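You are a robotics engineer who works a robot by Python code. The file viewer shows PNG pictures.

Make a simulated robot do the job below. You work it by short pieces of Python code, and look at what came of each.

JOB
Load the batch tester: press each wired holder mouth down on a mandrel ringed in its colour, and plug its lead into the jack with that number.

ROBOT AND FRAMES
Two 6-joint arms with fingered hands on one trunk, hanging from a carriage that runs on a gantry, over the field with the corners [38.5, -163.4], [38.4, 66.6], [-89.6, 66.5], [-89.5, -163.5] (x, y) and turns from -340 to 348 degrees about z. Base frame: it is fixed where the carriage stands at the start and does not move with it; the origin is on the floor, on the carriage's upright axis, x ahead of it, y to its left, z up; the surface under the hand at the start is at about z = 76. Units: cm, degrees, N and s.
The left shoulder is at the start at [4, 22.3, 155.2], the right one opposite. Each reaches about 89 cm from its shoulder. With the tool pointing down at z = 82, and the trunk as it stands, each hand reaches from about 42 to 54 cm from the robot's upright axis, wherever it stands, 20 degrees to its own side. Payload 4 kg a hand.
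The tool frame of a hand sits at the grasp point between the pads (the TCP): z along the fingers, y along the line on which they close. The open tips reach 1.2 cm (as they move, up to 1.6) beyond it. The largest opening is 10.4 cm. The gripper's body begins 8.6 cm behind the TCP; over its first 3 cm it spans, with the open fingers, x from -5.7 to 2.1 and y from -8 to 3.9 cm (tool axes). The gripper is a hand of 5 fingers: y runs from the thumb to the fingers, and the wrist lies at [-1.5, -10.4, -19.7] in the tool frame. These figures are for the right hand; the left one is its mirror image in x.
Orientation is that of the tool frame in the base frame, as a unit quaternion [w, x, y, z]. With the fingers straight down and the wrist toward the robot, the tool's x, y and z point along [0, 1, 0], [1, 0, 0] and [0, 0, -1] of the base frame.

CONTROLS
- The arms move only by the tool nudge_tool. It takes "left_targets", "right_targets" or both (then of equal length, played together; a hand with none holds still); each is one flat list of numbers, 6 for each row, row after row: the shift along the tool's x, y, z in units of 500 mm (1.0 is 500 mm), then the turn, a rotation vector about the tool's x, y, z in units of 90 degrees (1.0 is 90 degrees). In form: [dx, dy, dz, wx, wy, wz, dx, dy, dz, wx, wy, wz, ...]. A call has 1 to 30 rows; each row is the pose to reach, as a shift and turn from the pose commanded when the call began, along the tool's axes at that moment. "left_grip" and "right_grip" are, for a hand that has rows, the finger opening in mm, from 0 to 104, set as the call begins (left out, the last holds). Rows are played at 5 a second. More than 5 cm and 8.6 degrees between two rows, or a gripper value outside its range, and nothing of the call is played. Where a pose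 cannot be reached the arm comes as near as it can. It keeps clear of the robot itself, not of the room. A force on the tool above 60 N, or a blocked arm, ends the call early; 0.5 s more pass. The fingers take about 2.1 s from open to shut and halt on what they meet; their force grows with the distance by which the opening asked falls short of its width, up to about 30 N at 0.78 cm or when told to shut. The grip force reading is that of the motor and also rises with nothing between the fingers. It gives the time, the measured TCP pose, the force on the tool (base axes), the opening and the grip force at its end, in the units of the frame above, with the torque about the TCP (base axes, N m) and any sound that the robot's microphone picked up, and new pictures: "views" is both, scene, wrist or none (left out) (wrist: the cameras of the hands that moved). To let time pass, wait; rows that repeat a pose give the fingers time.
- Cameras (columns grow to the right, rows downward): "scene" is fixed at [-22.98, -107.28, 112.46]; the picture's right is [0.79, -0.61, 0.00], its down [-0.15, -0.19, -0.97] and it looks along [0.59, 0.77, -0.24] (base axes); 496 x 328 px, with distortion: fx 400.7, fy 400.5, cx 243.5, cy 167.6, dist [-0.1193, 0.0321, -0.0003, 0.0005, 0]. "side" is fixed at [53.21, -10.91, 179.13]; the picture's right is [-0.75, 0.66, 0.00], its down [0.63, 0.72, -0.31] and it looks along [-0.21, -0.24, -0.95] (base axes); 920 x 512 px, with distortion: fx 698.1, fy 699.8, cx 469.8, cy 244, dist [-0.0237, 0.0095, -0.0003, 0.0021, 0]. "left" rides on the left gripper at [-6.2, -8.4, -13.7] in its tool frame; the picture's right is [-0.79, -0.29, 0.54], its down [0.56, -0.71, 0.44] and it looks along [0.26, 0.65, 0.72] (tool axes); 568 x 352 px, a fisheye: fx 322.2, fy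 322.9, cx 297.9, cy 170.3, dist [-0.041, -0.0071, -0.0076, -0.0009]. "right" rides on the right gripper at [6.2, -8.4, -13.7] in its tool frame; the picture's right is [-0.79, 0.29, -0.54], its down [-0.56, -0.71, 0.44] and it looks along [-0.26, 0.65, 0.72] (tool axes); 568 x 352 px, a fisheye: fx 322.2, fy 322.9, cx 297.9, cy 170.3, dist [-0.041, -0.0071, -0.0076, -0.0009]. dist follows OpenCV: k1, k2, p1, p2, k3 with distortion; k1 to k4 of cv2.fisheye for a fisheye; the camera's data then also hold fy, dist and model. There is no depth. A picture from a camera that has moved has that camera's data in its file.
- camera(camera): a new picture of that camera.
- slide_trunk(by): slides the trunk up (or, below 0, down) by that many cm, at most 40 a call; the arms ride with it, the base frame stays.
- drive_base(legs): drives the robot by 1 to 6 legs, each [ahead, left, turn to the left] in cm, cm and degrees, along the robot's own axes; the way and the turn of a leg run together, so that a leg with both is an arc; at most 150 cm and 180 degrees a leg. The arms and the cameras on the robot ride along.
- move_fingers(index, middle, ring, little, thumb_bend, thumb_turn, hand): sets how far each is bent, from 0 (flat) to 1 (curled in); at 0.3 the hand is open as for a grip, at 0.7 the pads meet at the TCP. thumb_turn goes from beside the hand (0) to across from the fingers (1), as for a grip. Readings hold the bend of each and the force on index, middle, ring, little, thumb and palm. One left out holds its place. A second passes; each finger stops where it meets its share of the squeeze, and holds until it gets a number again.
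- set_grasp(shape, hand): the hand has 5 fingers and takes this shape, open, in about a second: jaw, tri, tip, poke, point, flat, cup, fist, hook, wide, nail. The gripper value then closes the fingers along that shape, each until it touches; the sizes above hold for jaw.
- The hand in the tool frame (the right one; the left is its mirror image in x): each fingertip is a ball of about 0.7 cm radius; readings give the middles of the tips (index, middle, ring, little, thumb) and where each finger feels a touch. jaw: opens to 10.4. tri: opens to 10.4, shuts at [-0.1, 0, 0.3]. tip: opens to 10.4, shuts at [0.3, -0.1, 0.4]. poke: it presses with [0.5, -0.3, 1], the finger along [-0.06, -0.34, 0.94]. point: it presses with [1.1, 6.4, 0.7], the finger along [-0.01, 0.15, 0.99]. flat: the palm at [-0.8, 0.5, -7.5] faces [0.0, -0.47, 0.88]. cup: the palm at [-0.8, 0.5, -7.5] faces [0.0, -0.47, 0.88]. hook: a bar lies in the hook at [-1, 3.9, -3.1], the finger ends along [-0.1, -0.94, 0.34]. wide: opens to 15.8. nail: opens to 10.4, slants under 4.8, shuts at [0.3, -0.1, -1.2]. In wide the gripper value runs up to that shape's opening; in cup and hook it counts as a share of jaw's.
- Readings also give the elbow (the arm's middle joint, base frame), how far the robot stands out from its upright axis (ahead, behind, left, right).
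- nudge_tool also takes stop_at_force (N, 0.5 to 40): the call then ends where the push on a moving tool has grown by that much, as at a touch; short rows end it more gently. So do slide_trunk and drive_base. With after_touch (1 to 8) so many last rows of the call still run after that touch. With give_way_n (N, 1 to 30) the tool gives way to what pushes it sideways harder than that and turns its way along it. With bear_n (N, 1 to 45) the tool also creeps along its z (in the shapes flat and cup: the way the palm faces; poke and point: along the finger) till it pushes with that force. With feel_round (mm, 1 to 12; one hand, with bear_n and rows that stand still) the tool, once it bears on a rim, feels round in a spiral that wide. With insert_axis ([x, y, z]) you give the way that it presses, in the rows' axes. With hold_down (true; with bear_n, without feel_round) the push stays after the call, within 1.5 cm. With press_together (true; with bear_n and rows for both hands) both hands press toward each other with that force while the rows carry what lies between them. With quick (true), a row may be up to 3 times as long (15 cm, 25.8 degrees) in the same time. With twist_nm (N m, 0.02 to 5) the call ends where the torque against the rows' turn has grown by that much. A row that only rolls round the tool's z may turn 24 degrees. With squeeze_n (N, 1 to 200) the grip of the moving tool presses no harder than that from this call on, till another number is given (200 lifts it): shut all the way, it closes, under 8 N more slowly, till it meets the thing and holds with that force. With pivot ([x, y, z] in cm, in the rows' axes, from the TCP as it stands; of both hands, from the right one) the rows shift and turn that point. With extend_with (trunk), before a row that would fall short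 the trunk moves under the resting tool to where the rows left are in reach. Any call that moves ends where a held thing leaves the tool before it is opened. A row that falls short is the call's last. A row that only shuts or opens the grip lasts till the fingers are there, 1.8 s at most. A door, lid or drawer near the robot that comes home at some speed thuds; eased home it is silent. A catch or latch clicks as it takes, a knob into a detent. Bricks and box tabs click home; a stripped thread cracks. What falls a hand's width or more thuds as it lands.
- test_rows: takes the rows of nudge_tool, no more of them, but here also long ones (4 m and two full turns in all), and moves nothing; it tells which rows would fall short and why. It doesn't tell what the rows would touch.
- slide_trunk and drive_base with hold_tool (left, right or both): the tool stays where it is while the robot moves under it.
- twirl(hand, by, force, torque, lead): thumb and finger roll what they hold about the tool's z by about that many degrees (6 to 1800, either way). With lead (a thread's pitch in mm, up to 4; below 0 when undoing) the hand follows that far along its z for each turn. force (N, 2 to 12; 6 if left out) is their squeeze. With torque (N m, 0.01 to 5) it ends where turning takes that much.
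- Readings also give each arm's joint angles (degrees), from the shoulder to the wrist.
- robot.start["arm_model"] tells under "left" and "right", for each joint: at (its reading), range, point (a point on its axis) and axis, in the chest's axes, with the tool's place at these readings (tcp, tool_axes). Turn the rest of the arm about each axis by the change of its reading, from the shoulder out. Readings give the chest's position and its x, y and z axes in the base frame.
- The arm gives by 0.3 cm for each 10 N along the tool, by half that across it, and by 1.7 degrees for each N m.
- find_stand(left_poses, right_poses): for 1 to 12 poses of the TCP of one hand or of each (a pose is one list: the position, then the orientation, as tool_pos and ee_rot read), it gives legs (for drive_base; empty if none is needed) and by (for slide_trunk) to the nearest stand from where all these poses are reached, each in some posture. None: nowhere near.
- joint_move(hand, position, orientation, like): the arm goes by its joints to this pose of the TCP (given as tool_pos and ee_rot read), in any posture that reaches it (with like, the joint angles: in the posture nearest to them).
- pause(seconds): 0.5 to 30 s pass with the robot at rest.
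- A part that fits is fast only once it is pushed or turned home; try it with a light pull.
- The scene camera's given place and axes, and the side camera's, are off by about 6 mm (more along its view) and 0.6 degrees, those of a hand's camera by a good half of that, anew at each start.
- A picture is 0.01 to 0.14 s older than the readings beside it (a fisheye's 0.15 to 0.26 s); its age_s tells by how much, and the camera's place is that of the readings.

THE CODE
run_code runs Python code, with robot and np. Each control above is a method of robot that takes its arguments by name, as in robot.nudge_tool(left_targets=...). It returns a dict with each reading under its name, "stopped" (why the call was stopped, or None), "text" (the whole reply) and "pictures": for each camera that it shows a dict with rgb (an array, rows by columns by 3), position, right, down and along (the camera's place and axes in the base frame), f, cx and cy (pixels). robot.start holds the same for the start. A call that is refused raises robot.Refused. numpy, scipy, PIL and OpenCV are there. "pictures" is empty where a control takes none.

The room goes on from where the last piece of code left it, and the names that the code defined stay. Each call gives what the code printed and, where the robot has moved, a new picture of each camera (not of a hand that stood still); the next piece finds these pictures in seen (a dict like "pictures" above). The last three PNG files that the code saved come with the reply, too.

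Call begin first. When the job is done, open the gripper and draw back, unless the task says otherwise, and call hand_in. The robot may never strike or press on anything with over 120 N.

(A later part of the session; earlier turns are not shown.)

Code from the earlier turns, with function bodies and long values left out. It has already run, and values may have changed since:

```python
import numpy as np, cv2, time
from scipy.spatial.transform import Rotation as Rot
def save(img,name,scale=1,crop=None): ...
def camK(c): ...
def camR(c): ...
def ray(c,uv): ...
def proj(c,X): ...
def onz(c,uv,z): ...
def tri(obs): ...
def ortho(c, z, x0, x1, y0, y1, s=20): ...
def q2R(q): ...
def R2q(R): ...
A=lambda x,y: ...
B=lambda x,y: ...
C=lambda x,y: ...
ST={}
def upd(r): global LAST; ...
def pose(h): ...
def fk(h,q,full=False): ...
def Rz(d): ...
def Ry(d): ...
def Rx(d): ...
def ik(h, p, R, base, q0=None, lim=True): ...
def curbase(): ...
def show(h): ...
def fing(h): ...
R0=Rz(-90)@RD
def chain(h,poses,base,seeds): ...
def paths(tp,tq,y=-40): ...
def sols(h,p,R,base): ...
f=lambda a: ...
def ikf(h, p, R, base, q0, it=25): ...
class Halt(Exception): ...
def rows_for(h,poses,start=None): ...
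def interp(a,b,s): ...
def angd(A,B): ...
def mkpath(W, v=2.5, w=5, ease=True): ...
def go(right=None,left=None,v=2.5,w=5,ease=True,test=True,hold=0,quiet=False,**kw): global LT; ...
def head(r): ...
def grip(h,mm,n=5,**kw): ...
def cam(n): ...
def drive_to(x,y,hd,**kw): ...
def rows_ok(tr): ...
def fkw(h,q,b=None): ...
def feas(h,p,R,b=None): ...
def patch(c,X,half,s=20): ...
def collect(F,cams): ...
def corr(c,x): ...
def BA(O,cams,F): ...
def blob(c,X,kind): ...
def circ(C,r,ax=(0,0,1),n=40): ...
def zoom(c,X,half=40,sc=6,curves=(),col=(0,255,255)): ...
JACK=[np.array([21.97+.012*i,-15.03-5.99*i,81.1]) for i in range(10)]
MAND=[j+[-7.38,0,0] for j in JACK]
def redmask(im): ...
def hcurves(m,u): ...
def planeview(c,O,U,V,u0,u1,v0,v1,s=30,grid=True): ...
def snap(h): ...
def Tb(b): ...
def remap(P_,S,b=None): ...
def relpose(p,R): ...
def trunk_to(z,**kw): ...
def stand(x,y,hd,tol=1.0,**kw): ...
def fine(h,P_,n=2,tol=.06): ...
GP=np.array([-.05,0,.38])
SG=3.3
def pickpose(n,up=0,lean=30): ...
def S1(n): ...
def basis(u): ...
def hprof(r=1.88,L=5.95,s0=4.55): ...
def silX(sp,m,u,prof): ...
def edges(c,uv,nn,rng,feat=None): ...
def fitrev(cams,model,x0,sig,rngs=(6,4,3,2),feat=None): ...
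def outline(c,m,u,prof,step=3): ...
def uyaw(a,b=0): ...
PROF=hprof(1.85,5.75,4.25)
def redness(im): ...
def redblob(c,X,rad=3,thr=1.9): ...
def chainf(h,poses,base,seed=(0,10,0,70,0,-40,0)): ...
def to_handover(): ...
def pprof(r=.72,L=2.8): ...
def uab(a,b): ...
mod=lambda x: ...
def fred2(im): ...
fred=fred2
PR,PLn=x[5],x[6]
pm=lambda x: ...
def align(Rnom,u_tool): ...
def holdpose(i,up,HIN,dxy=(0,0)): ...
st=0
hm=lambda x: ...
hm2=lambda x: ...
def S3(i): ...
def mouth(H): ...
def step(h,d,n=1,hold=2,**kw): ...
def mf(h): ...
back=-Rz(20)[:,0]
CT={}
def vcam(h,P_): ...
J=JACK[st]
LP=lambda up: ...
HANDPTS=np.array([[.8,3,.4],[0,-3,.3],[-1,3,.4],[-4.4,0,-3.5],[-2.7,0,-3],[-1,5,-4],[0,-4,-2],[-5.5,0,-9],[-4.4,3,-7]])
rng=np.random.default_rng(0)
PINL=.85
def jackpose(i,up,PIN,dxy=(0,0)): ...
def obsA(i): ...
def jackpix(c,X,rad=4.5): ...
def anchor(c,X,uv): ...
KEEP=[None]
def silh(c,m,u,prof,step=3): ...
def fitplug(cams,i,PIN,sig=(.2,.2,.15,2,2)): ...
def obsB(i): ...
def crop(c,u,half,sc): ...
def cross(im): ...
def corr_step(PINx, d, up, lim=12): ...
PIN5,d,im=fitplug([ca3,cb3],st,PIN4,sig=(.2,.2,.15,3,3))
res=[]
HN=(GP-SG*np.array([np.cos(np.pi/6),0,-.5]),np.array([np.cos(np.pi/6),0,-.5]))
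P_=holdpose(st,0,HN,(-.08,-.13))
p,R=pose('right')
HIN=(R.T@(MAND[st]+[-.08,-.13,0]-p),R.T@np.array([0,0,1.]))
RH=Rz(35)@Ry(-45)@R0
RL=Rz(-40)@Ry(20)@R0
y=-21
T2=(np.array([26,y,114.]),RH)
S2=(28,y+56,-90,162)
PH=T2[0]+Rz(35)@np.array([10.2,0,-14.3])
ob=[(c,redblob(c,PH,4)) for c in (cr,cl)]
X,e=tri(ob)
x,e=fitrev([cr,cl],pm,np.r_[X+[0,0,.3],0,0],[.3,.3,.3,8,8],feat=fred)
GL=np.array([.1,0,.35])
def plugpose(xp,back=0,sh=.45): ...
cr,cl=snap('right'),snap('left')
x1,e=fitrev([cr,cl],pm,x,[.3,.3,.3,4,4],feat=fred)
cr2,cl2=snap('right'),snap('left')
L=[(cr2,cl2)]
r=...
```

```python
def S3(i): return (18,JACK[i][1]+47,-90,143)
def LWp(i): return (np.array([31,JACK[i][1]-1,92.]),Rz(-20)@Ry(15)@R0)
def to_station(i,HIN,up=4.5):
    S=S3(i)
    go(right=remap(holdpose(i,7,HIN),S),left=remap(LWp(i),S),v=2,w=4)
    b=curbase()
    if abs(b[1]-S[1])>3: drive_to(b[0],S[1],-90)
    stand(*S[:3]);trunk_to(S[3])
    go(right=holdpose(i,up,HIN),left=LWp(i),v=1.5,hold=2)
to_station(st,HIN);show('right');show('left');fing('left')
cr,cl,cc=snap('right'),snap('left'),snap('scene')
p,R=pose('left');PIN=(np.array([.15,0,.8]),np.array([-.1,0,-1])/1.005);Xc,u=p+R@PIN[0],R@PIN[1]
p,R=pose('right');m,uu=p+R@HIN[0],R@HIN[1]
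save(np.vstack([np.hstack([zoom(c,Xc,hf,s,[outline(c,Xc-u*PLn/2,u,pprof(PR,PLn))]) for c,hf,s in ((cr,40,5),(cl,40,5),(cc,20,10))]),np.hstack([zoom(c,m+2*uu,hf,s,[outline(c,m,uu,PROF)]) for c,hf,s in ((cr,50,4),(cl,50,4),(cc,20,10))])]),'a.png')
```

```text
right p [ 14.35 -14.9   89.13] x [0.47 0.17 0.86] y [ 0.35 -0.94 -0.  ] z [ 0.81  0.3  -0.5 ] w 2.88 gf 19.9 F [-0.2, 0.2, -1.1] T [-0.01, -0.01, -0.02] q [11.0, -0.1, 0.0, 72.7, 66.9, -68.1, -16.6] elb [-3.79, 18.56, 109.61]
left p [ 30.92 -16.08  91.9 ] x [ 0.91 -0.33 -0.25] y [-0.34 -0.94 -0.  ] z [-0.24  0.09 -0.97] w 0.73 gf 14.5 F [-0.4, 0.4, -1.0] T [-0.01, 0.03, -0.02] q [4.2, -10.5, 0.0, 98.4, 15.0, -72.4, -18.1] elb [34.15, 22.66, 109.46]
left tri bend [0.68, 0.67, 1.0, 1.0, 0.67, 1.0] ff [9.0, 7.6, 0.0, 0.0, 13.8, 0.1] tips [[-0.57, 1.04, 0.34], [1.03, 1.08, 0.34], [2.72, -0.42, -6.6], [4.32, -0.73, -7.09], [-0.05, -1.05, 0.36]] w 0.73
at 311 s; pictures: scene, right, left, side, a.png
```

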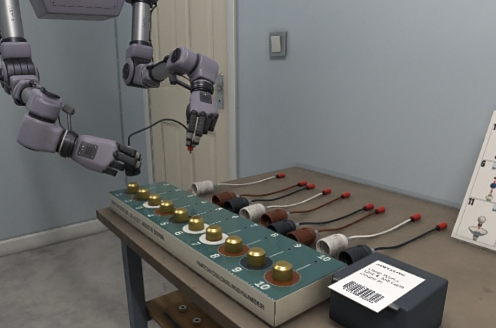

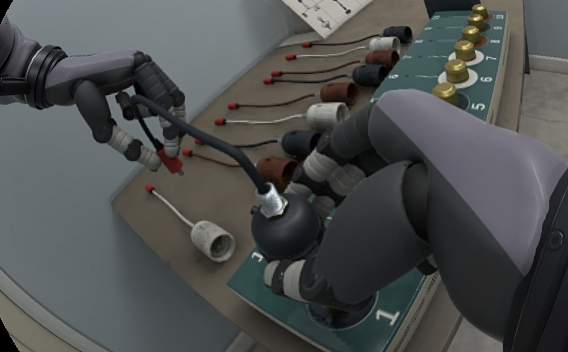

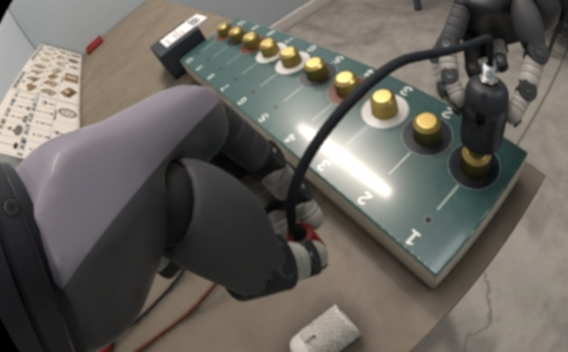

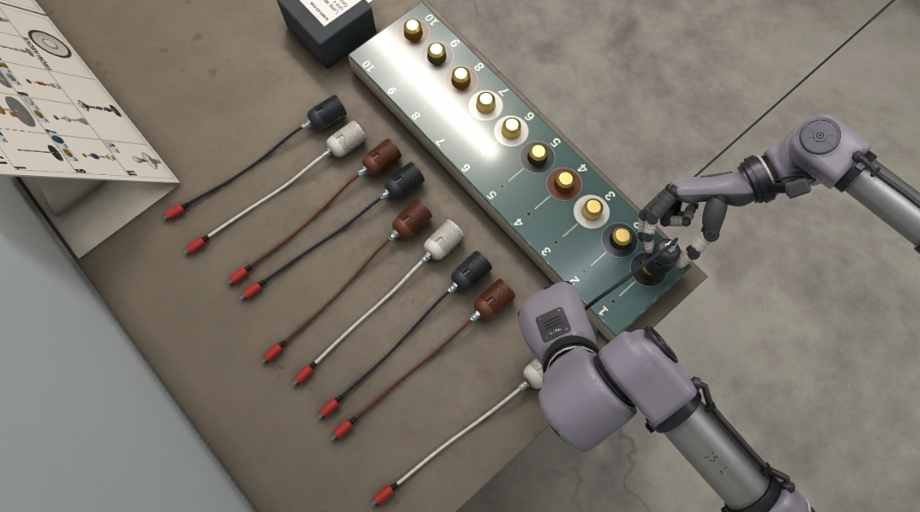

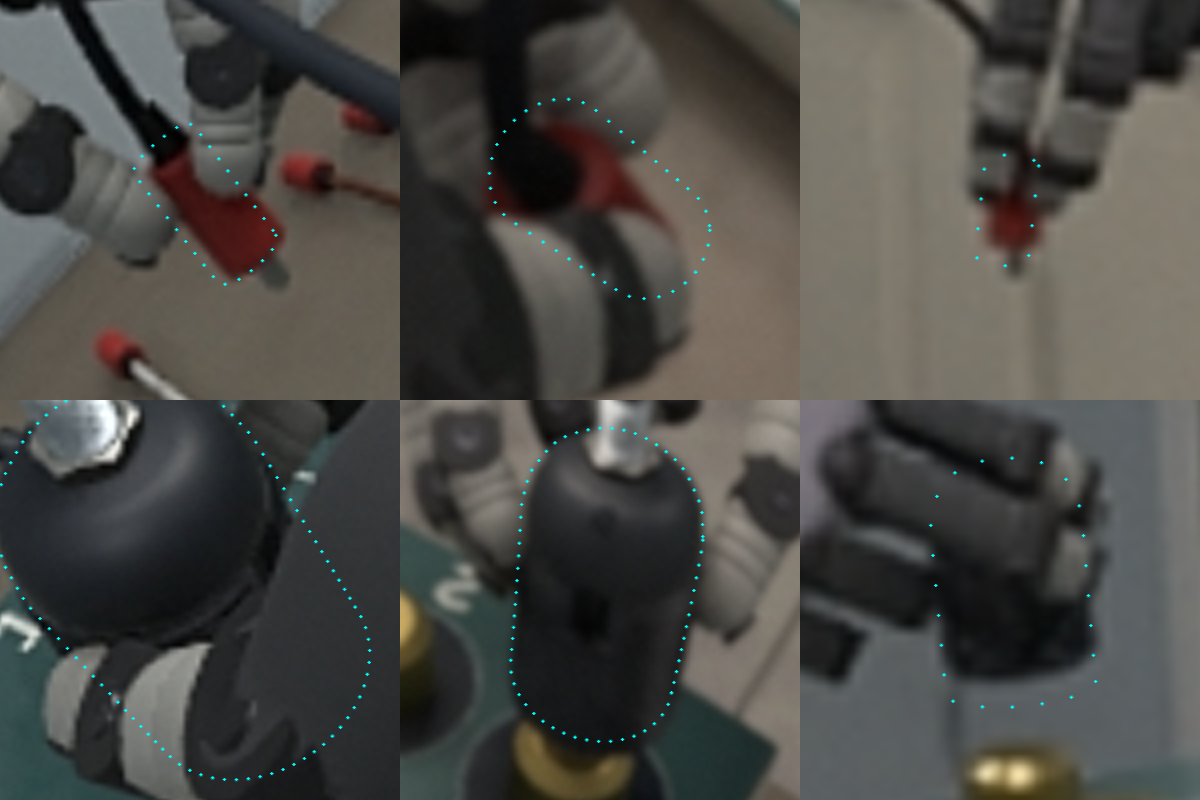

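```python
def seat(i,HIN,dxy=(0,0)):
    go(right=holdpose(i,2.9,HIN,dxy),v=.8,hold=1,test=False)
    F=np.zeros(3);log=[]
    for k in range(22):
        dz=.4 if F[2]<4 else .2
        lat=np.clip(F[:2]*.018,-.12,.12)*(np.hypot(*F[:2])>1)
        r=step('right',[lat[0],lat[1],-dz],1,3);F=mf('right');m=mouth(HIN)-MAND[i]
        log.append(np.r_[m,F])
        if r['stopped']: print(r['stopped']);break
        if F[2]>17 or np.hypot(*F[:2])>9 or (F[2]>9 and m[2]>1.2) or m[2]<-.7: break
    log=np.array(log);print('z',log[:,2]);print('Fz',log[:,5].round(1));print('Flat',np.hypot(log[:,3],log[:,4]).round(1),'end xy',log[-3:,:2].mean(0),'ff',ST['right_finger forces'])
    return F[2]>17 and abs(m[2])<.45
def unseat_release(i):
    F=mf('right');step('right',[F[0]*.015,F[1]*.015,F[2]*.042],2,2);print('unloaded',mf('right'))
    grip('right',50,4)
    p,R=pose('right');go(right=(p-Rz(20)[:,0]*7+[0,0,1.8],R),v=1.5,test=False)
ok=seat(st,HIN,(-.05,-.1));print(ok)
if ok:
    unseat_release(st)
    go(right=obsA(st),left=(np.array([30,JACK[st][1]-1,88.]),Rz(-35)@Ry(20)@R0))
    r=drive_to(12,JACK[st][1]+47,-90,hold_tool='both');print(curbase());show('left');show('right')
```

```text
z [ 2.61  2.15  1.77  1.33  1.03  0.55  0.23  0.02 -0.15 -0.18 -0.33 -0.45]
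Fz [-0.4 -0.8 -0.2  0.8  1.5  3.7  8.2  6.8 11.2 16.2 16.9 18.5]
Flat [0.1 0.4 1.2 0.8 2.5 2.2 1.2 1.4 1.7 4.1 2.8 2.3] end xy [-0.05 -0.38] ff [8.2, 10.7, 0.0, 0.0, 21.2, 0.0]
True
unloaded [ 0.86 -3.42 -1.51]
(12.55, 31.72, -90.0, 142.99)
left p [ 30.02 -15.9   88.1 ] x [ 0.77 -0.54 -0.35] y [-0.57 -0.82  0.  ] z [-0.28  0.2  -0.94] w 0.67 gf 10.6 F [-0.2, -0.3, -0.2] T [0.0, -0.04, 0.0] q [9.8, 5.0, 0.0, 85.7, 41.4, -74.9, -31.6] elb [37.14, 19.25, 109.42]
right p [  7.65 -19.41  86.67] x [0.65 0.6  0.47] y [ 0.42 -0.8   0.44] z [ 0.64 -0.09 -0.77] w 5.03 gf 0.0 F [0.1, 0.7, 0.1] T [0.0, 0.0, 0.0] q [10.1, -2.6, 0.0, 71.6, 68.2, -52.6, -55.1] elb [-8.45, 19.07, 109.83]
at 332 s; pictures: scene, right, left, side
```

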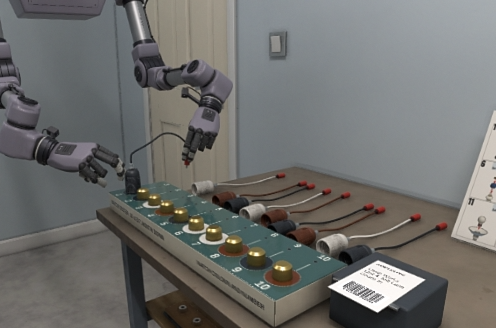

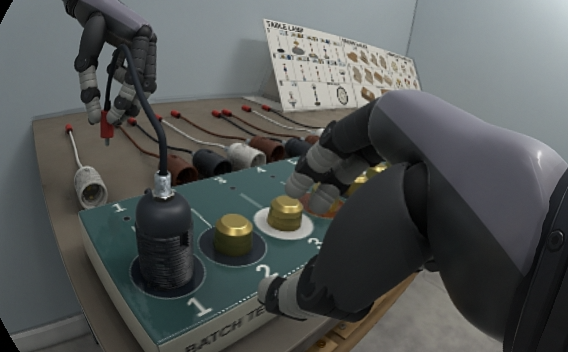

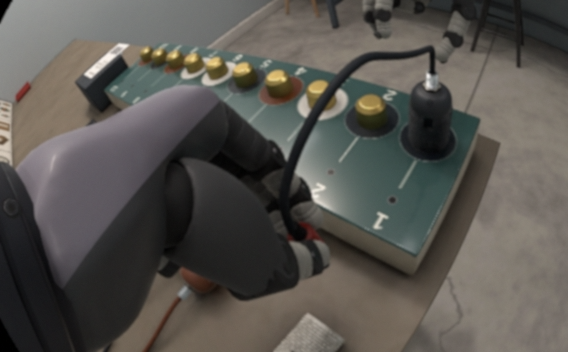

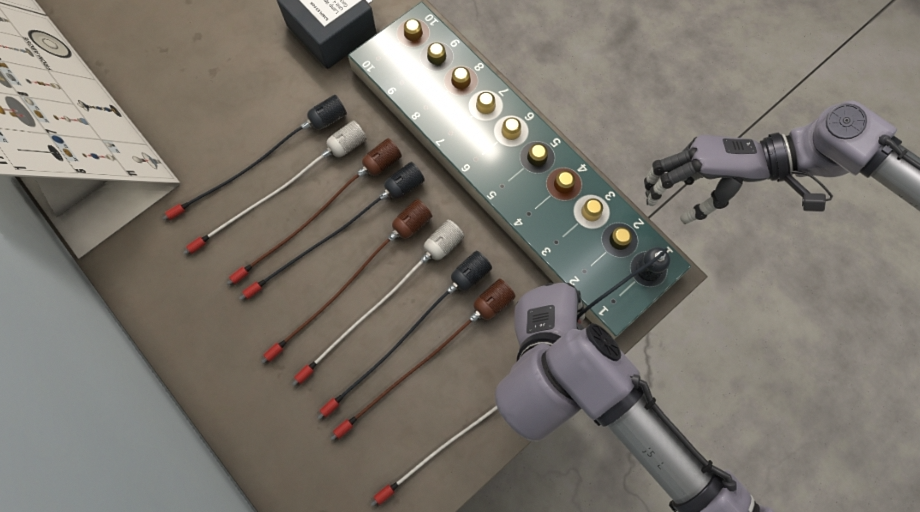

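```python
def tsnap(name,h='left'):
    c=snap(name);c['T']=pose(h);return c
cs=[tsnap('right')]
for yw,xx,ln in ((-75,28,10),(25,31,15)):
    P_=(np.array([xx,JACK[st][1]+.5,87.]),Rz(yw)@Ry(ln)@R0)
    print(f(chainf('left',[P_],curbase())))
    go(left=P_,hold=2);cs.append(tsnap('right'))
def tmodel(x):
    u=Rx(x[3])@Ry(x[4])@np.array([0,0,-1.]);return x[:3]-u*PLn/2,u,pprof(PR,PLn)
def fit_inhand(cs,x0,sig=(.15,.15,.2,8,8)):
    KEEP[0]=lambda s:(s<1.0)|((s>2.4)&(s<2.66))
    try:
        x,e=fitrev(cs,tmodel,x0,sig,feat=fred)
        m,u,pr=tmodel(x);ims=[]
        for c in cs:
            p,R=c['T'];ims.append(zoom(c,p+R@(x[:3]-.5*u),28,7,[outline(c,m,u,pr),circ(p+R@(m-PINL*u),.25,R@u,8)]))
    finally: KEEP[0]=None
    return x,e,np.hstack(ims)
xi,e,im=fit_inhand(cs,np.array([.15,0,.8,0,5]));print(xi,e,tmodel(xi)[1]);fing('left')
save(im,'a.png',1.2)
```

```text
([10.0, 92.0, 0.0], [[17, -1, 77, 38, -92, -70], [17, -1, 77, 38, -92, -70]])
([-3.0, 48.0, 0.0], [[-6, -14, 94, -18, -48, 31], [-6, -14, 94, -18, -48, 31]])
Traceback (most recent call last):
  File "code57", line 8, in <module>
    go(left=P_,hold=2);cs.append(tsnap('right'))
    ~~^^^^^^^^^^^^^^^^
Halt: test_rows: left hand would fall short: row 13, 14, 15 (row 13: the arm would meet the robot's body; short by 0.1 cm and 3.0 degrees; the last pose is in reach with the trunk moved by 5.0 cm; with extend_with the robot looks for a place from which the rows are in reach)
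left fingertips at the last pose, as now bent (base frame): [[30.7, -15.7, 86.7], [32.1, -15.1, 86.3], [34.6, -12.3, 92.6], [36.0, -11.3, 92.7], [30.3, -13.5, 86.7]]
at 335 s; pictures: scene, left, side
```

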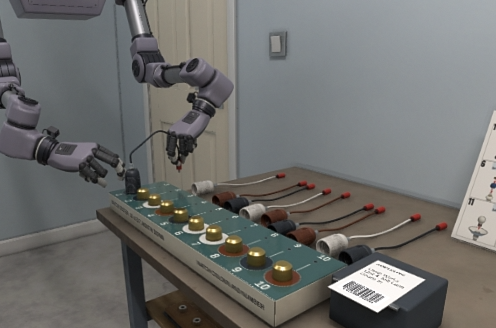

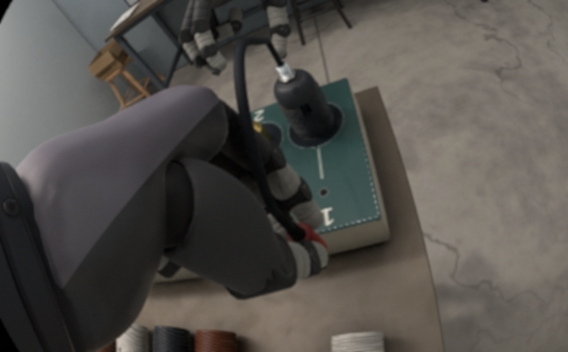

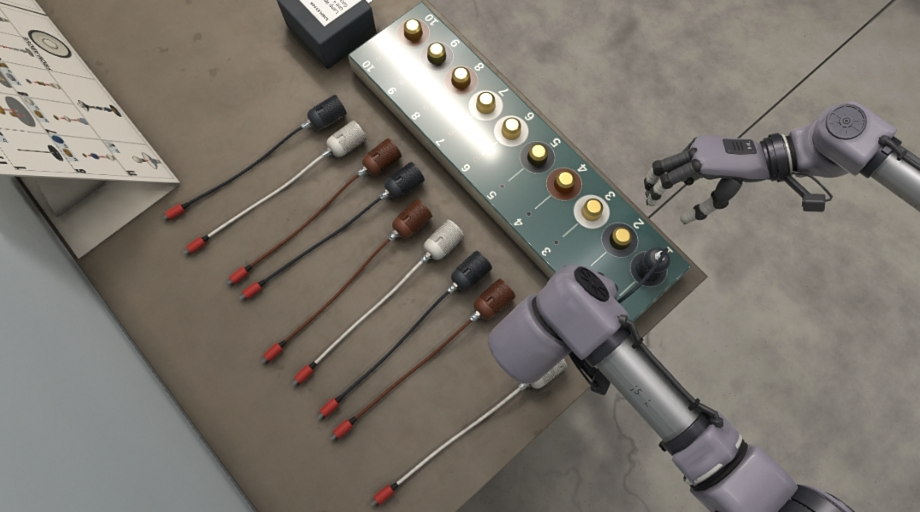

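```python
P_=(np.array([31,JACK[st][1]+.5,87.]),Rz(5)@Ry(20)@R0)
go(left=P_,hold=2);cs.append(tsnap('right'))
def tmodel(x):
    u=Rx(x[3])@Ry(x[4])@np.array([0,0,-1.]);return x[:3]-u*PLn/2,u,pprof(PR,PLn)
def fit_inhand(cs,x0,sig=(.15,.15,.2,8,8)):
    KEEP[0]=lambda s:(s<1.0)|((s>2.4)&(s<2.66))
    try:
        x,e=fitrev(cs,tmodel,x0,sig,feat=fred)
        m,u,pr=tmodel(x);ims=[]
        for c in cs:
            p,R=c['T'];ims.append(zoom(c,p+R@(x[:3]-.5*u),28,7,[outline(c,m,u,pr),circ(p+R@(m-PINL*u),.25,R@u,8)]))
    finally: KEEP[0]=None
    return x,e,np.hstack(ims)
xi,e,im=fit_inhand(cs,np.array([.15,0,.8,0,5]));print(xi,e,tmodel(xi)[1]);fing('left')
save(im,'a.png',1.2)
```

```text
[ 0.62  0.15  1.09 -0.77  6.51] 0.21722878652576155 [-0.11 -0.01 -0.99]
left tri bend [0.68, 0.67, 1.0, 1.0, 0.67, 1.0] ff [6.4, 6.9, 0.1, 0.0, 10.0, 0.1] tips [[-0.64, 1.01, 0.4], [1.01, 1.12, 0.46], [2.72, -0.42, -6.6], [4.32, -0.73, -7.09], [-0.05, -1.11, 0.32]] w 0.72
at 340 s; pictures: scene, left, side, a.png
```

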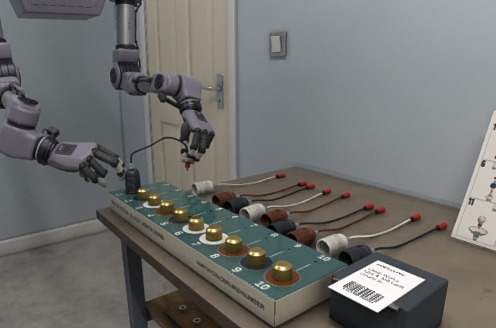

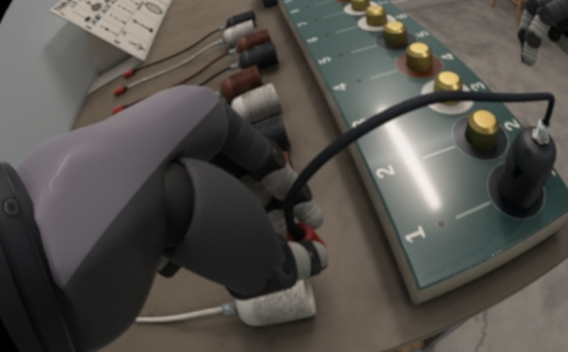

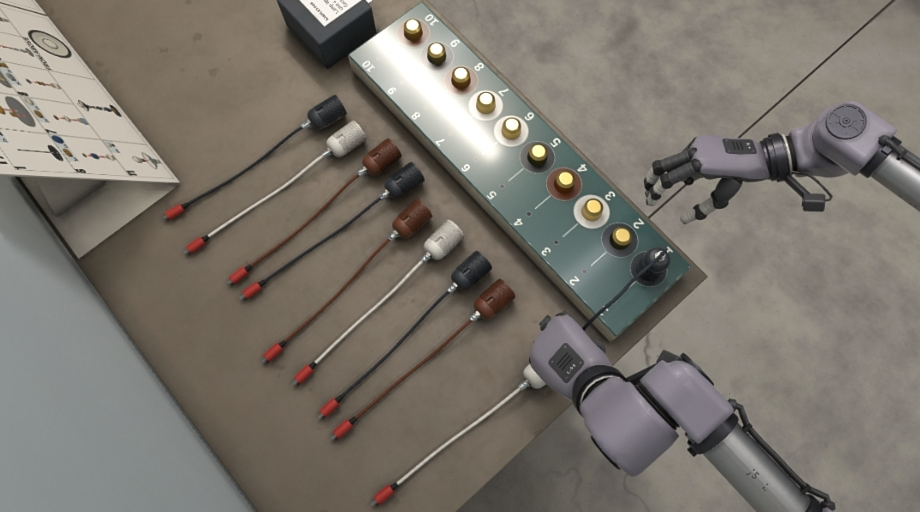

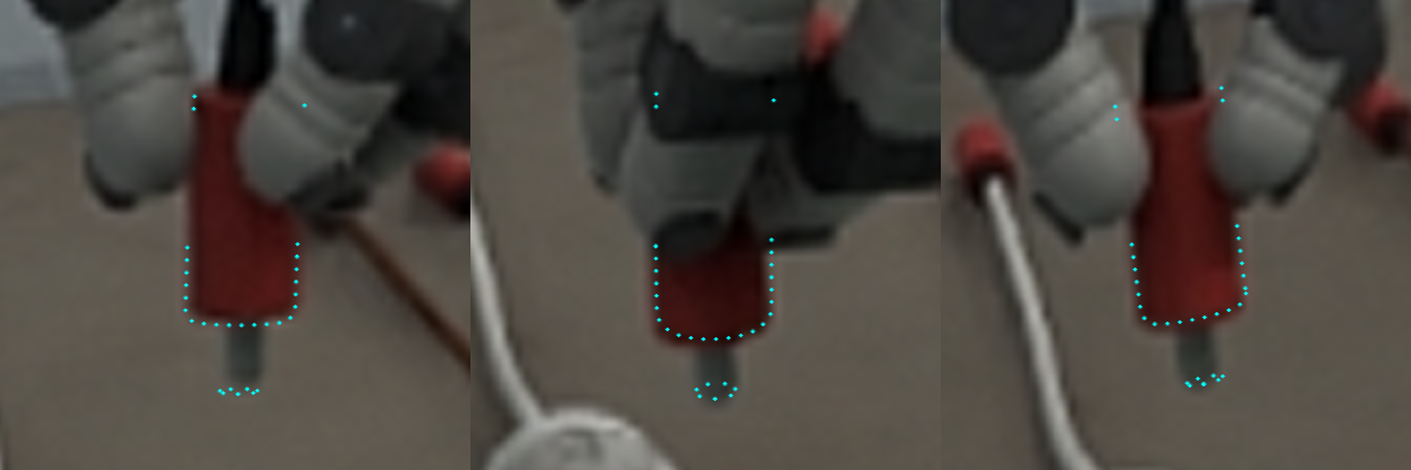

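```python
J=JACK[st]
for cz in (138,143,148):
  for dy in (42,47,52):
    print(cz,dy,[(yl,bx,round((chainf('left',[(J+[0,0,3],Rz(yl)@Ry(5)@R0)],(bx,J[1]+dy,-90,cz)) or [-99])[0])) for yl in (-20,-35) for bx in (6,9)])
def findviews(b,N=40000):
    cand=[]
    for k in range(N):
        az=rng.choice([rng.uniform(-35,-14),rng.uniform(17,25)]);el=rng.uniform(22,52);d=rng.uniform(20,36)
        cp=J+d*np.array([-np.cos(np.radians(az))*np.cos(np.radians(el)),np.sin(np.radians(az))*np.cos(np.radians(el)),np.sin(np.radians(el))])
        yaw,lean,pit=rng.uniform(0,90),rng.uniform(-70,-10),rng.uniform(-40,40)
        R=Rz(yaw)@Ry(lean)@Rx(pit)@R0;p=cp-R@CT['right'][0]
        pc=(R@CT['right'][1]).T@(J-cp)
        if pc[2]<0: continue
        th=np.arctan2(np.hypot(*pc[:2]),pc[2]);u=np.array([298,170])+322*th*pc[:2]/np.hypot(*pc[:2])
        if not(70<u[0]<235 and 80<u[1]<290): continue
        tips=p+HANDPTS@R.T
        if any(t[2]<85.5 and t[0]>5.5 for t in tips) or any(t[0]>10 and t[1]>J[1]-4.5 and t[2]<100 for t in tips) or tips[:,2].min()<80: continue
        a=chainf('right',[(p,R)],b)
        if a and a[0]>3: cand.append((az,el,d,yaw,lean,pit,a[0],*(p-[0,J[1],0]),*u))
    cand=np.array(cand)
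    for a0,a1 in ((-35,-25),(-25,-14),(17,25)):
        c_=cand[(cand[:,0]>a0)&(cand[:,0]<a1)]
        sc_=c_[:,2]+.3*np.abs(c_[:,1]-30)-.1*np.minimum(c_[:,6],10)
        for i in np.argsort(sc_)[:3]: print(c_[i].round())
findviews((7,J[1]+42,-90,143),100000)
```

```text
138 42 [(-20, 6, 0), (-20, 9, -6), (-35, 6, 4), (-35, 9, -1)]
138 47 [(-20, 6, 1), (-20, 9, -4), (-35, 6, 5), (-35, 9, 0)]
138 52 [(-20, 6, 2), (-20, 9, -2), (-35, 6, 6), (-35, 9, 2)]
143 42 [(-20, 6, 1), (-20, 9, -4), (-35, 6, 5), (-35, 9, 1)]
143 47 [(-20, 6, 2), (-20, 9, -2), (-35, 6, 6), (-35, 9, 2)]
143 52 [(-20, 6, 4), (-20, 9, 0), (-35, 6, 7), (-35, 9, 3)]
148 42 [(-20, 6, 3), (-20, 9, -1), (-35, 6, 6), (-35, 9, 2)]
148 47 [(-20, 6, 4), (-20, 9, 0), (-35, 6, 7), (-35, 9, 3)]
148 52 [(-20, 6, 5), (-20, 9, 1), (-35, 6, 7), (-35, 9, 4)]
[-16.  38.  30.  36. -46. -11.   4.   9. -13.  87.  97. 288.]
[-14.  38.  30.  57. -34. -29.   4.  10. -14.  90.  75. 278.]
[-16.  35.  32.   4. -46.  16.   5.   4. -11.  84.  78. 265.]
[ 17.  29.  29.  48. -19. -38.   4.   7.  -6.  88.  96. 214.]
[ 18.  25.  27.  49. -16. -36.   4.   7.  -6.  85. 106. 170.]
[ 21.  28.  29.  22. -48. -30.   5.   5.  -4.  85. 100. 275.]
at 340 s; pictures: none, as the robot has not moved
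```

```python
RL=Rz(-32)@Ry(5)@R0
def S4(i): return (7.5,JACK[i][1]+43,-90,143)
def obsA(i): return (np.array([5,JACK[i][1]-4,85.3]),Rz(24)@Ry(-46)@Rx(-28)@R0)
def obsB(i): return (np.array([8.7,JACK[i][1]-13,87.2]),Rz(37)@Ry(-45)@Rx(-11)@R0)
PIN=(np.array([.35,.08,1.0]),tmodel(xi)[1])
go(left=(np.array([30,J[1]+1,89.]),Rz(-30)@Ry(15)@R0))
stand(*S4(st)[:3]);print(curbase(),f(chainf('right',[obsA(st),obsB(st)],curbase())),f(chainf('left',[jackpose(st,4,PIN),jackpose(st,-1,PIN)],curbase())))
go(right=obsB(st),left=jackpose(st,3,PIN))
go(left=jackpose(st,.6,PIN),v=1,hold=2)
cb=snap('right');go(right=obsA(st),hold=2);ca=snap('right')
PIN2,d,im=fitplug([ca,cb],st,PIN,sig=(.2,.2,.15,1.5,1.5));print(PIN2)
save(im,'a.png',1.5);fing('left')
```

```text
(8.06, 28.16, -90.0, 143.1) ([5.0, 40.0, 48.0], [[-1, -5, 78, 74, -40, -41], [38, -6, 31, 64, -58, -45]]) ([1.0, 63.0, 10.0], [[-3, -10, 102, 15, -71, -34], [-2, -9, 92, 17, -63, -37]])
anchor [-0.    0.05 -0.03] anchor [-0.02  0.03 -0.02] 
fit d [ 0.05 -0.09  0.11  0.02 -0.14] tilt [ 0.18 -0.4 ] tip-jack [ 0.08 -0.04  0.77] 0.01
(array([0.43, 0.12, 0.88]), array([-0.12, -0.01, -0.99]))
left tri bend [0.68, 0.67, 1.0, 1.0, 0.67, 1.0] ff [6.6, 6.5, 0.0, 0.0, 9.7, 0.0] tips [[-0.64, 1.01, 0.4], [1.01, 1.12, 0.46], [2.72, -0.42, -6.6], [4.32, -0.73, -7.09], [-0.07, -1.09, 0.33]] w 0.7
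at 351 s; pictures: scene, right, left, side, a.png
```

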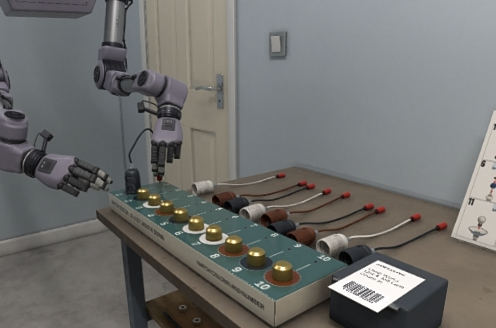

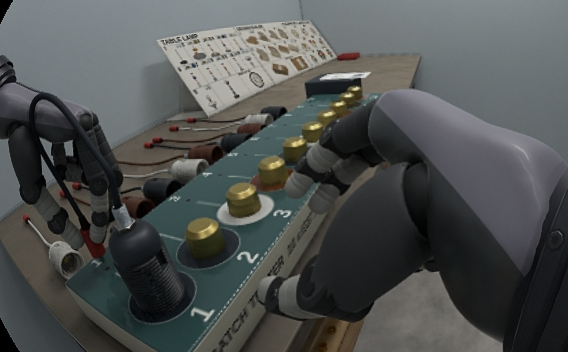

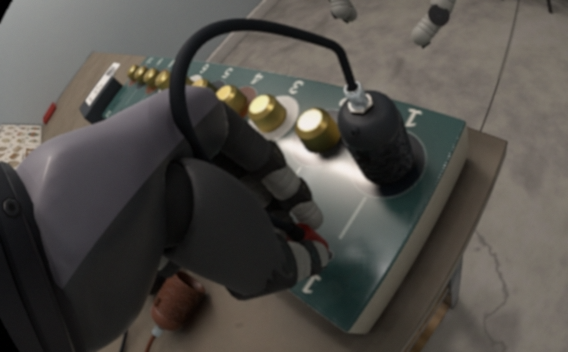

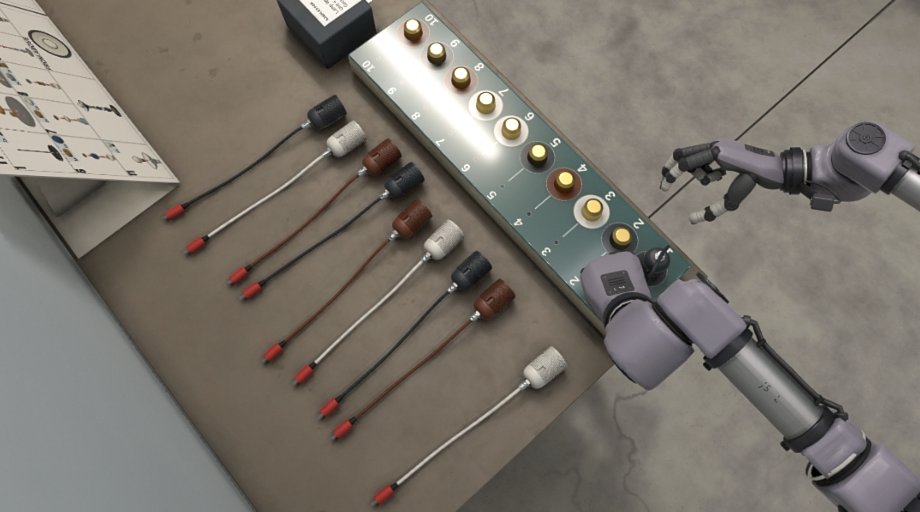

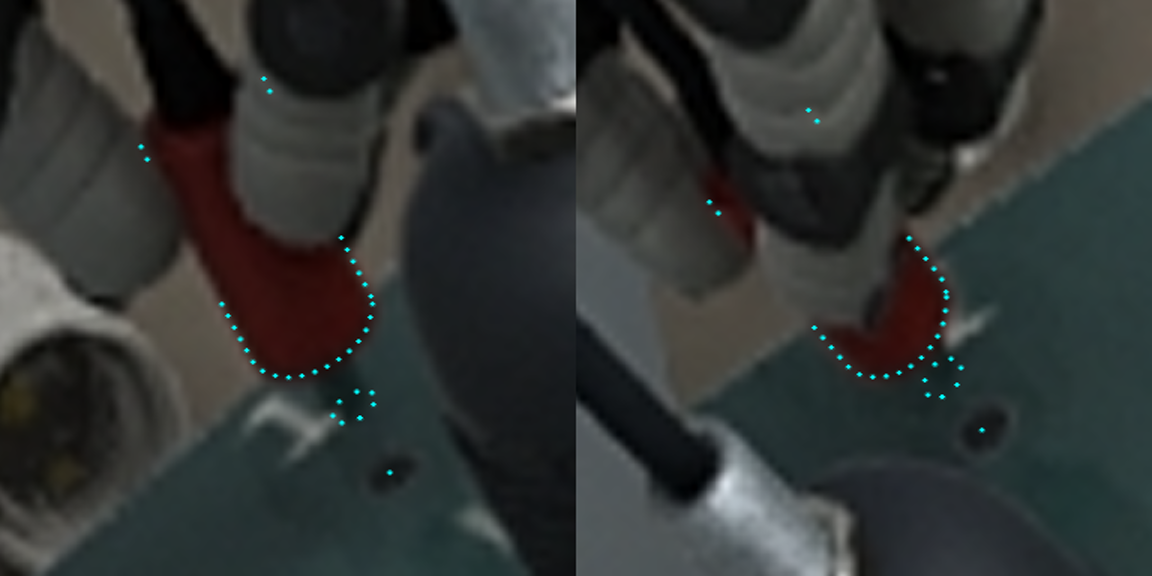

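```python
zt=d[2];z0=pose('left')[0][2]-d[2]
step('left',[-d[0],-d[1],.2-d[2]],2,1);zt=.2
F=np.zeros(3)
for k in range(14):
    lat=np.clip(F[:2]*.015,-.06,.06)*(np.hypot(*F[:2])>.8)
    r=step('left',[lat[0],lat[1],-.15],1,3);zt-=.15;F=mf('left')
    print(round(zt,2),round(pose('left')[0][2]-z0,2),F,ST['left_finger forces'],r['stopped'],[v for k_,v in r.items() if 'sound' in k_ or 'heard' in k_])
    if F[2]>9 or r['stopped'] or (F[2]>3 and zt>-.3): break
ca2=snap('right');cc=snap('scene')
save(np.hstack([zoom(ca2,J+[0,0,1.3],32,8),crop(cc,(158,180),16,16)]),'a.png')
```

```text
0.05 0.08 [0.27 0.38 0.38] [6.4, 6.3, 0.0, 0.0, 9.8, 0.0] None []
-0.1 0.06 [-0.34  0.08  1.32] [6.8, 6.7, 0.1, 0.1, 9.9, 0.1] None []
-0.25 -0.21 [ 0.13 -0.61  1.48] [6.7, 7.3, 0.0, 0.0, 9.9, 0.0] None []
-0.4 -0.23 [ 0.14 -0.58  2.87] [9.0, 10.0, 0.0, 0.0, 14.4, 0.1] None []
-0.55 -0.26 [-0.54  0.52  4.91] [8.7, 9.5, 0.1, 0.1, 14.4, 0.1] None []
-0.7 -0.3 [-0.72  0.51  6.83] [8.8, 9.3, 0.0, 0.0, 14.8, 0.0] None []
-0.85 -0.38 [-0.71  0.85  7.72] [9.1, 9.1, 0.0, 0.0, 15.2, 0.0] None []
-1.0 -0.58 [-0.3   0.66 10.02] [9.2, 9.4, 0.0, 0.1, 15.6, 0.0] None []
at 359 s; pictures: scene, left, side, a.png
```

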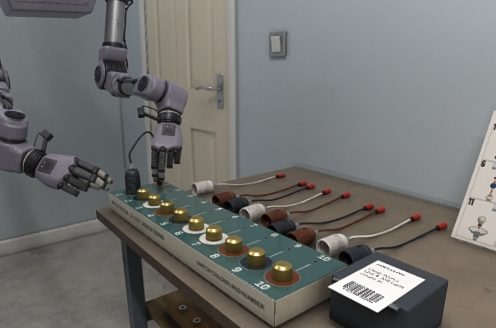

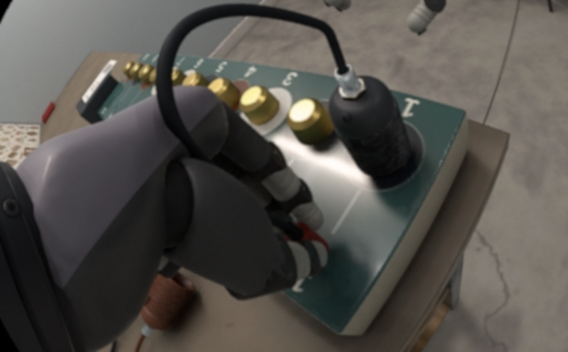

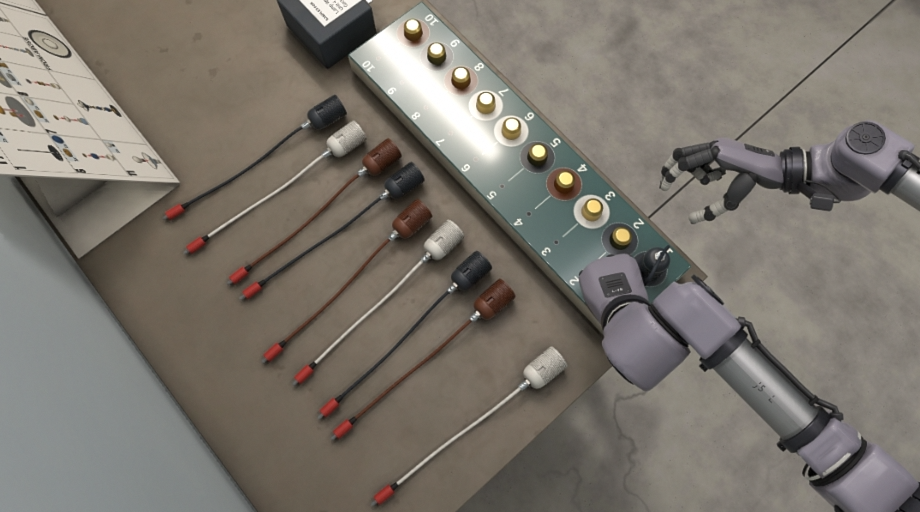

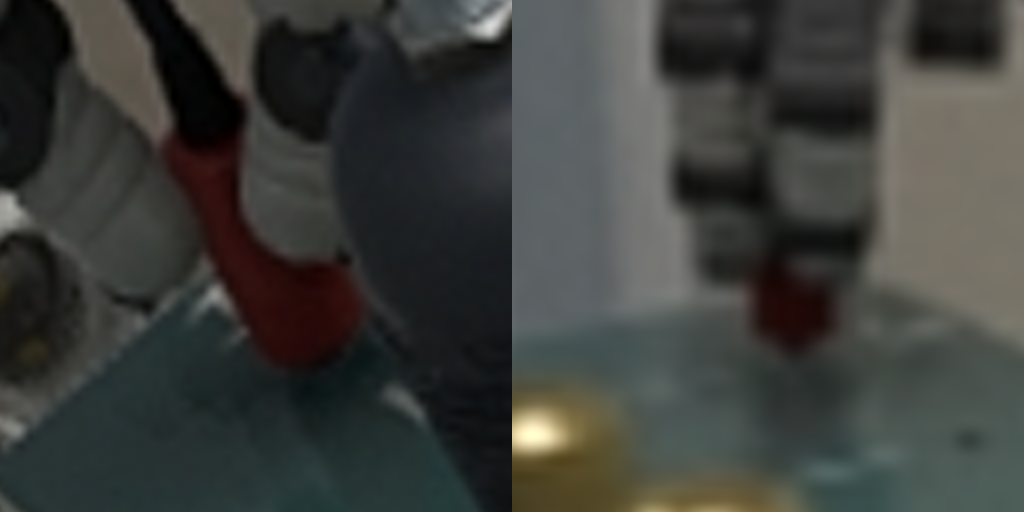

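```python
def plugheight(c,cref,i):
    uj=jackpix(cref,JACK[i]);c2=dict(c);c2['position']=anchor(cref,JACK[i],uj)[0]['position']
    for k in('right','down','along'): c2[k]=cref[k]
    md=lambda x:(JACK[i]+x[:3],uab(x[3],x[4]),pprof(PR,PLn))
    KEEP[0]=lambda s:(s<.6)|((s>2.4)&(s<2.66))
    try:
        x,e=fitrev([c2],md,np.array([0,0,.3,0,0.]),[.01,.1,.5,3,1],feat=fred)
        im=zoom(c2,JACK[i]+[0,0,1.2],30,8,[outline(c2,*md(x)),circ(JACK[i],.27,n=10),circ(JACK[i],.71,n=16)])
    finally: KEEP[0]=None
    return x,im
x,im=plugheight(ca2,ca,st);print(x)
ims=[im]
for k in range(3):
    lat=np.clip(F[:2]*.015,-.06,.06)*(np.hypot(*F[:2])>.8)
    r=step('left',[lat[0],lat[1],-.15],1,3);zt-=.15;F=mf('left')
    x,im=plugheight(snap('right'),ca,st)
    print(round(zt,2),round(pose('left')[0][2]-z0,2),F,ST['left_finger forces'],r['stopped'],x)
    if F[2]>15: break
save(np.hstack(ims+[im]),'a.png')
```

```text
[-0.   -0.01  0.26  1.19 -0.04]
-1.15 -0.89 [-0.04  0.24  7.95] [9.1, 9.7, 0.0, 0.0, 15.5, 0.1] None [-0.   -0.01 -0.    0.6  -0.02]
-1.3 -0.99 [0.29 0.63 8.06] [9.2, 10.1, 0.0, 0.0, 15.4, 0.1] None [-0.   -0.   -0.09  0.65 -0.03]
-1.45 -1.03 [ 0.31  1.47 11.32] [9.2, 9.8, 0.1, 0.0, 16.6, 0.0] None [-0.   -0.01 -0.1   0.73 -0.03]
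at 362 s; pictures: scene, left, side, a.png
```

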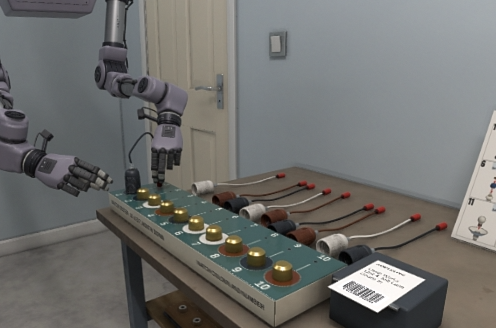

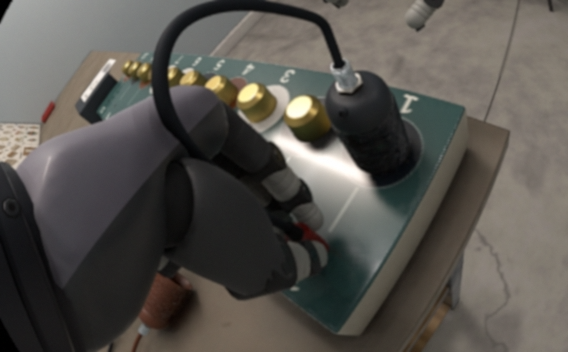

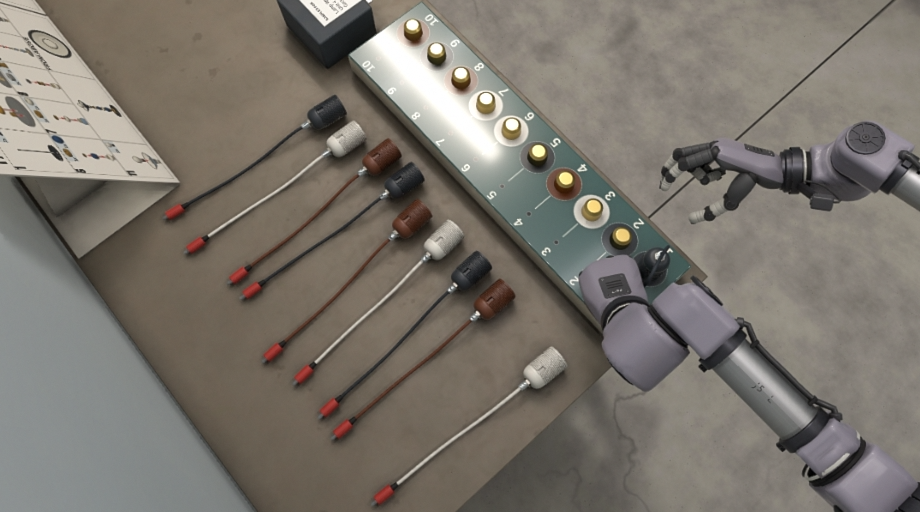

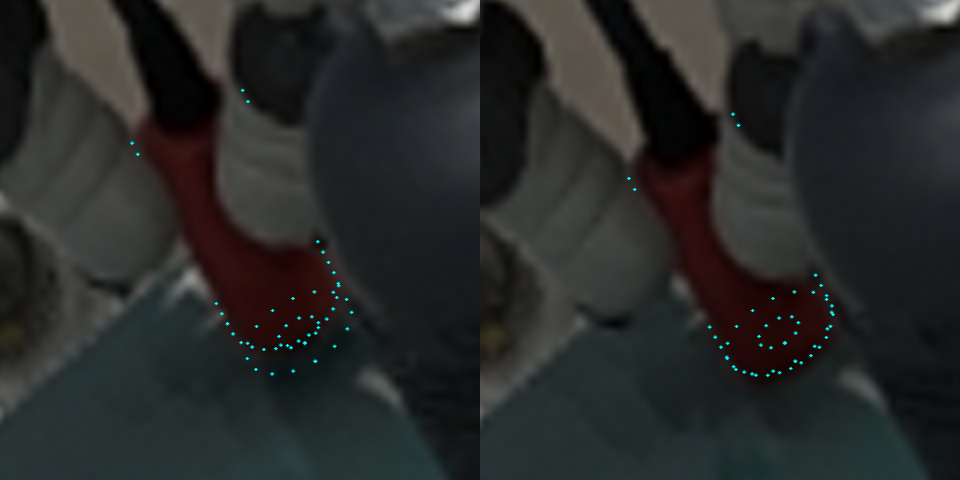

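```python
for dz in (-.1,.3,.15,.1,.08,-.35,-.2):
    r=step('left',[0,0,dz],1,3);F=mf('left');x,im=plugheight(snap('right'),ca,st);print(dz,F,x[2].round(2))
def plug_release(i):
    F=mf('left');step('left',[F[0]*.01,F[1]*.01,max(F[2],0)*.035],1,2)
    grip('left',26,4)
    p,R=pose('left');e=R[:,0]*[1,1,0];e/=np.linalg.norm(e)
    go(left=[(p+e*3+[0,0,.8],R),(p+e*7+[0,0,3],R),(p+e*10+[0,0,11],Rz(-30)@Ry(20)@R0)],v=1.5)
plug_release(st)
c=snap('right');x,im=plugheight(c,ca,st);print(x)
save(np.hstack([im,zoom(c,J+[-3,0,5],80,3),crop(snap('scene'),(148,170),40,6)]),'a.png')
```

```text
-0.1 [-0.05  2.7  14.68] -0.11
0.3 [-0.49  0.2   7.11] -0.08
0.15 [-1.28  0.18  5.3 ] -0.08
0.1 [-0.24  0.42  3.54] -0.1
0.08 [ 0.23 -0.58  1.22] -0.08
-0.35 [1.62 2.49 7.21] -0.11
-0.2 [ 0.98  4.46 11.87] -0.08
[-0.   -0.05 -0.05  0.03 -0.  ]
at 374 s; pictures: scene, left, side, a.png
```

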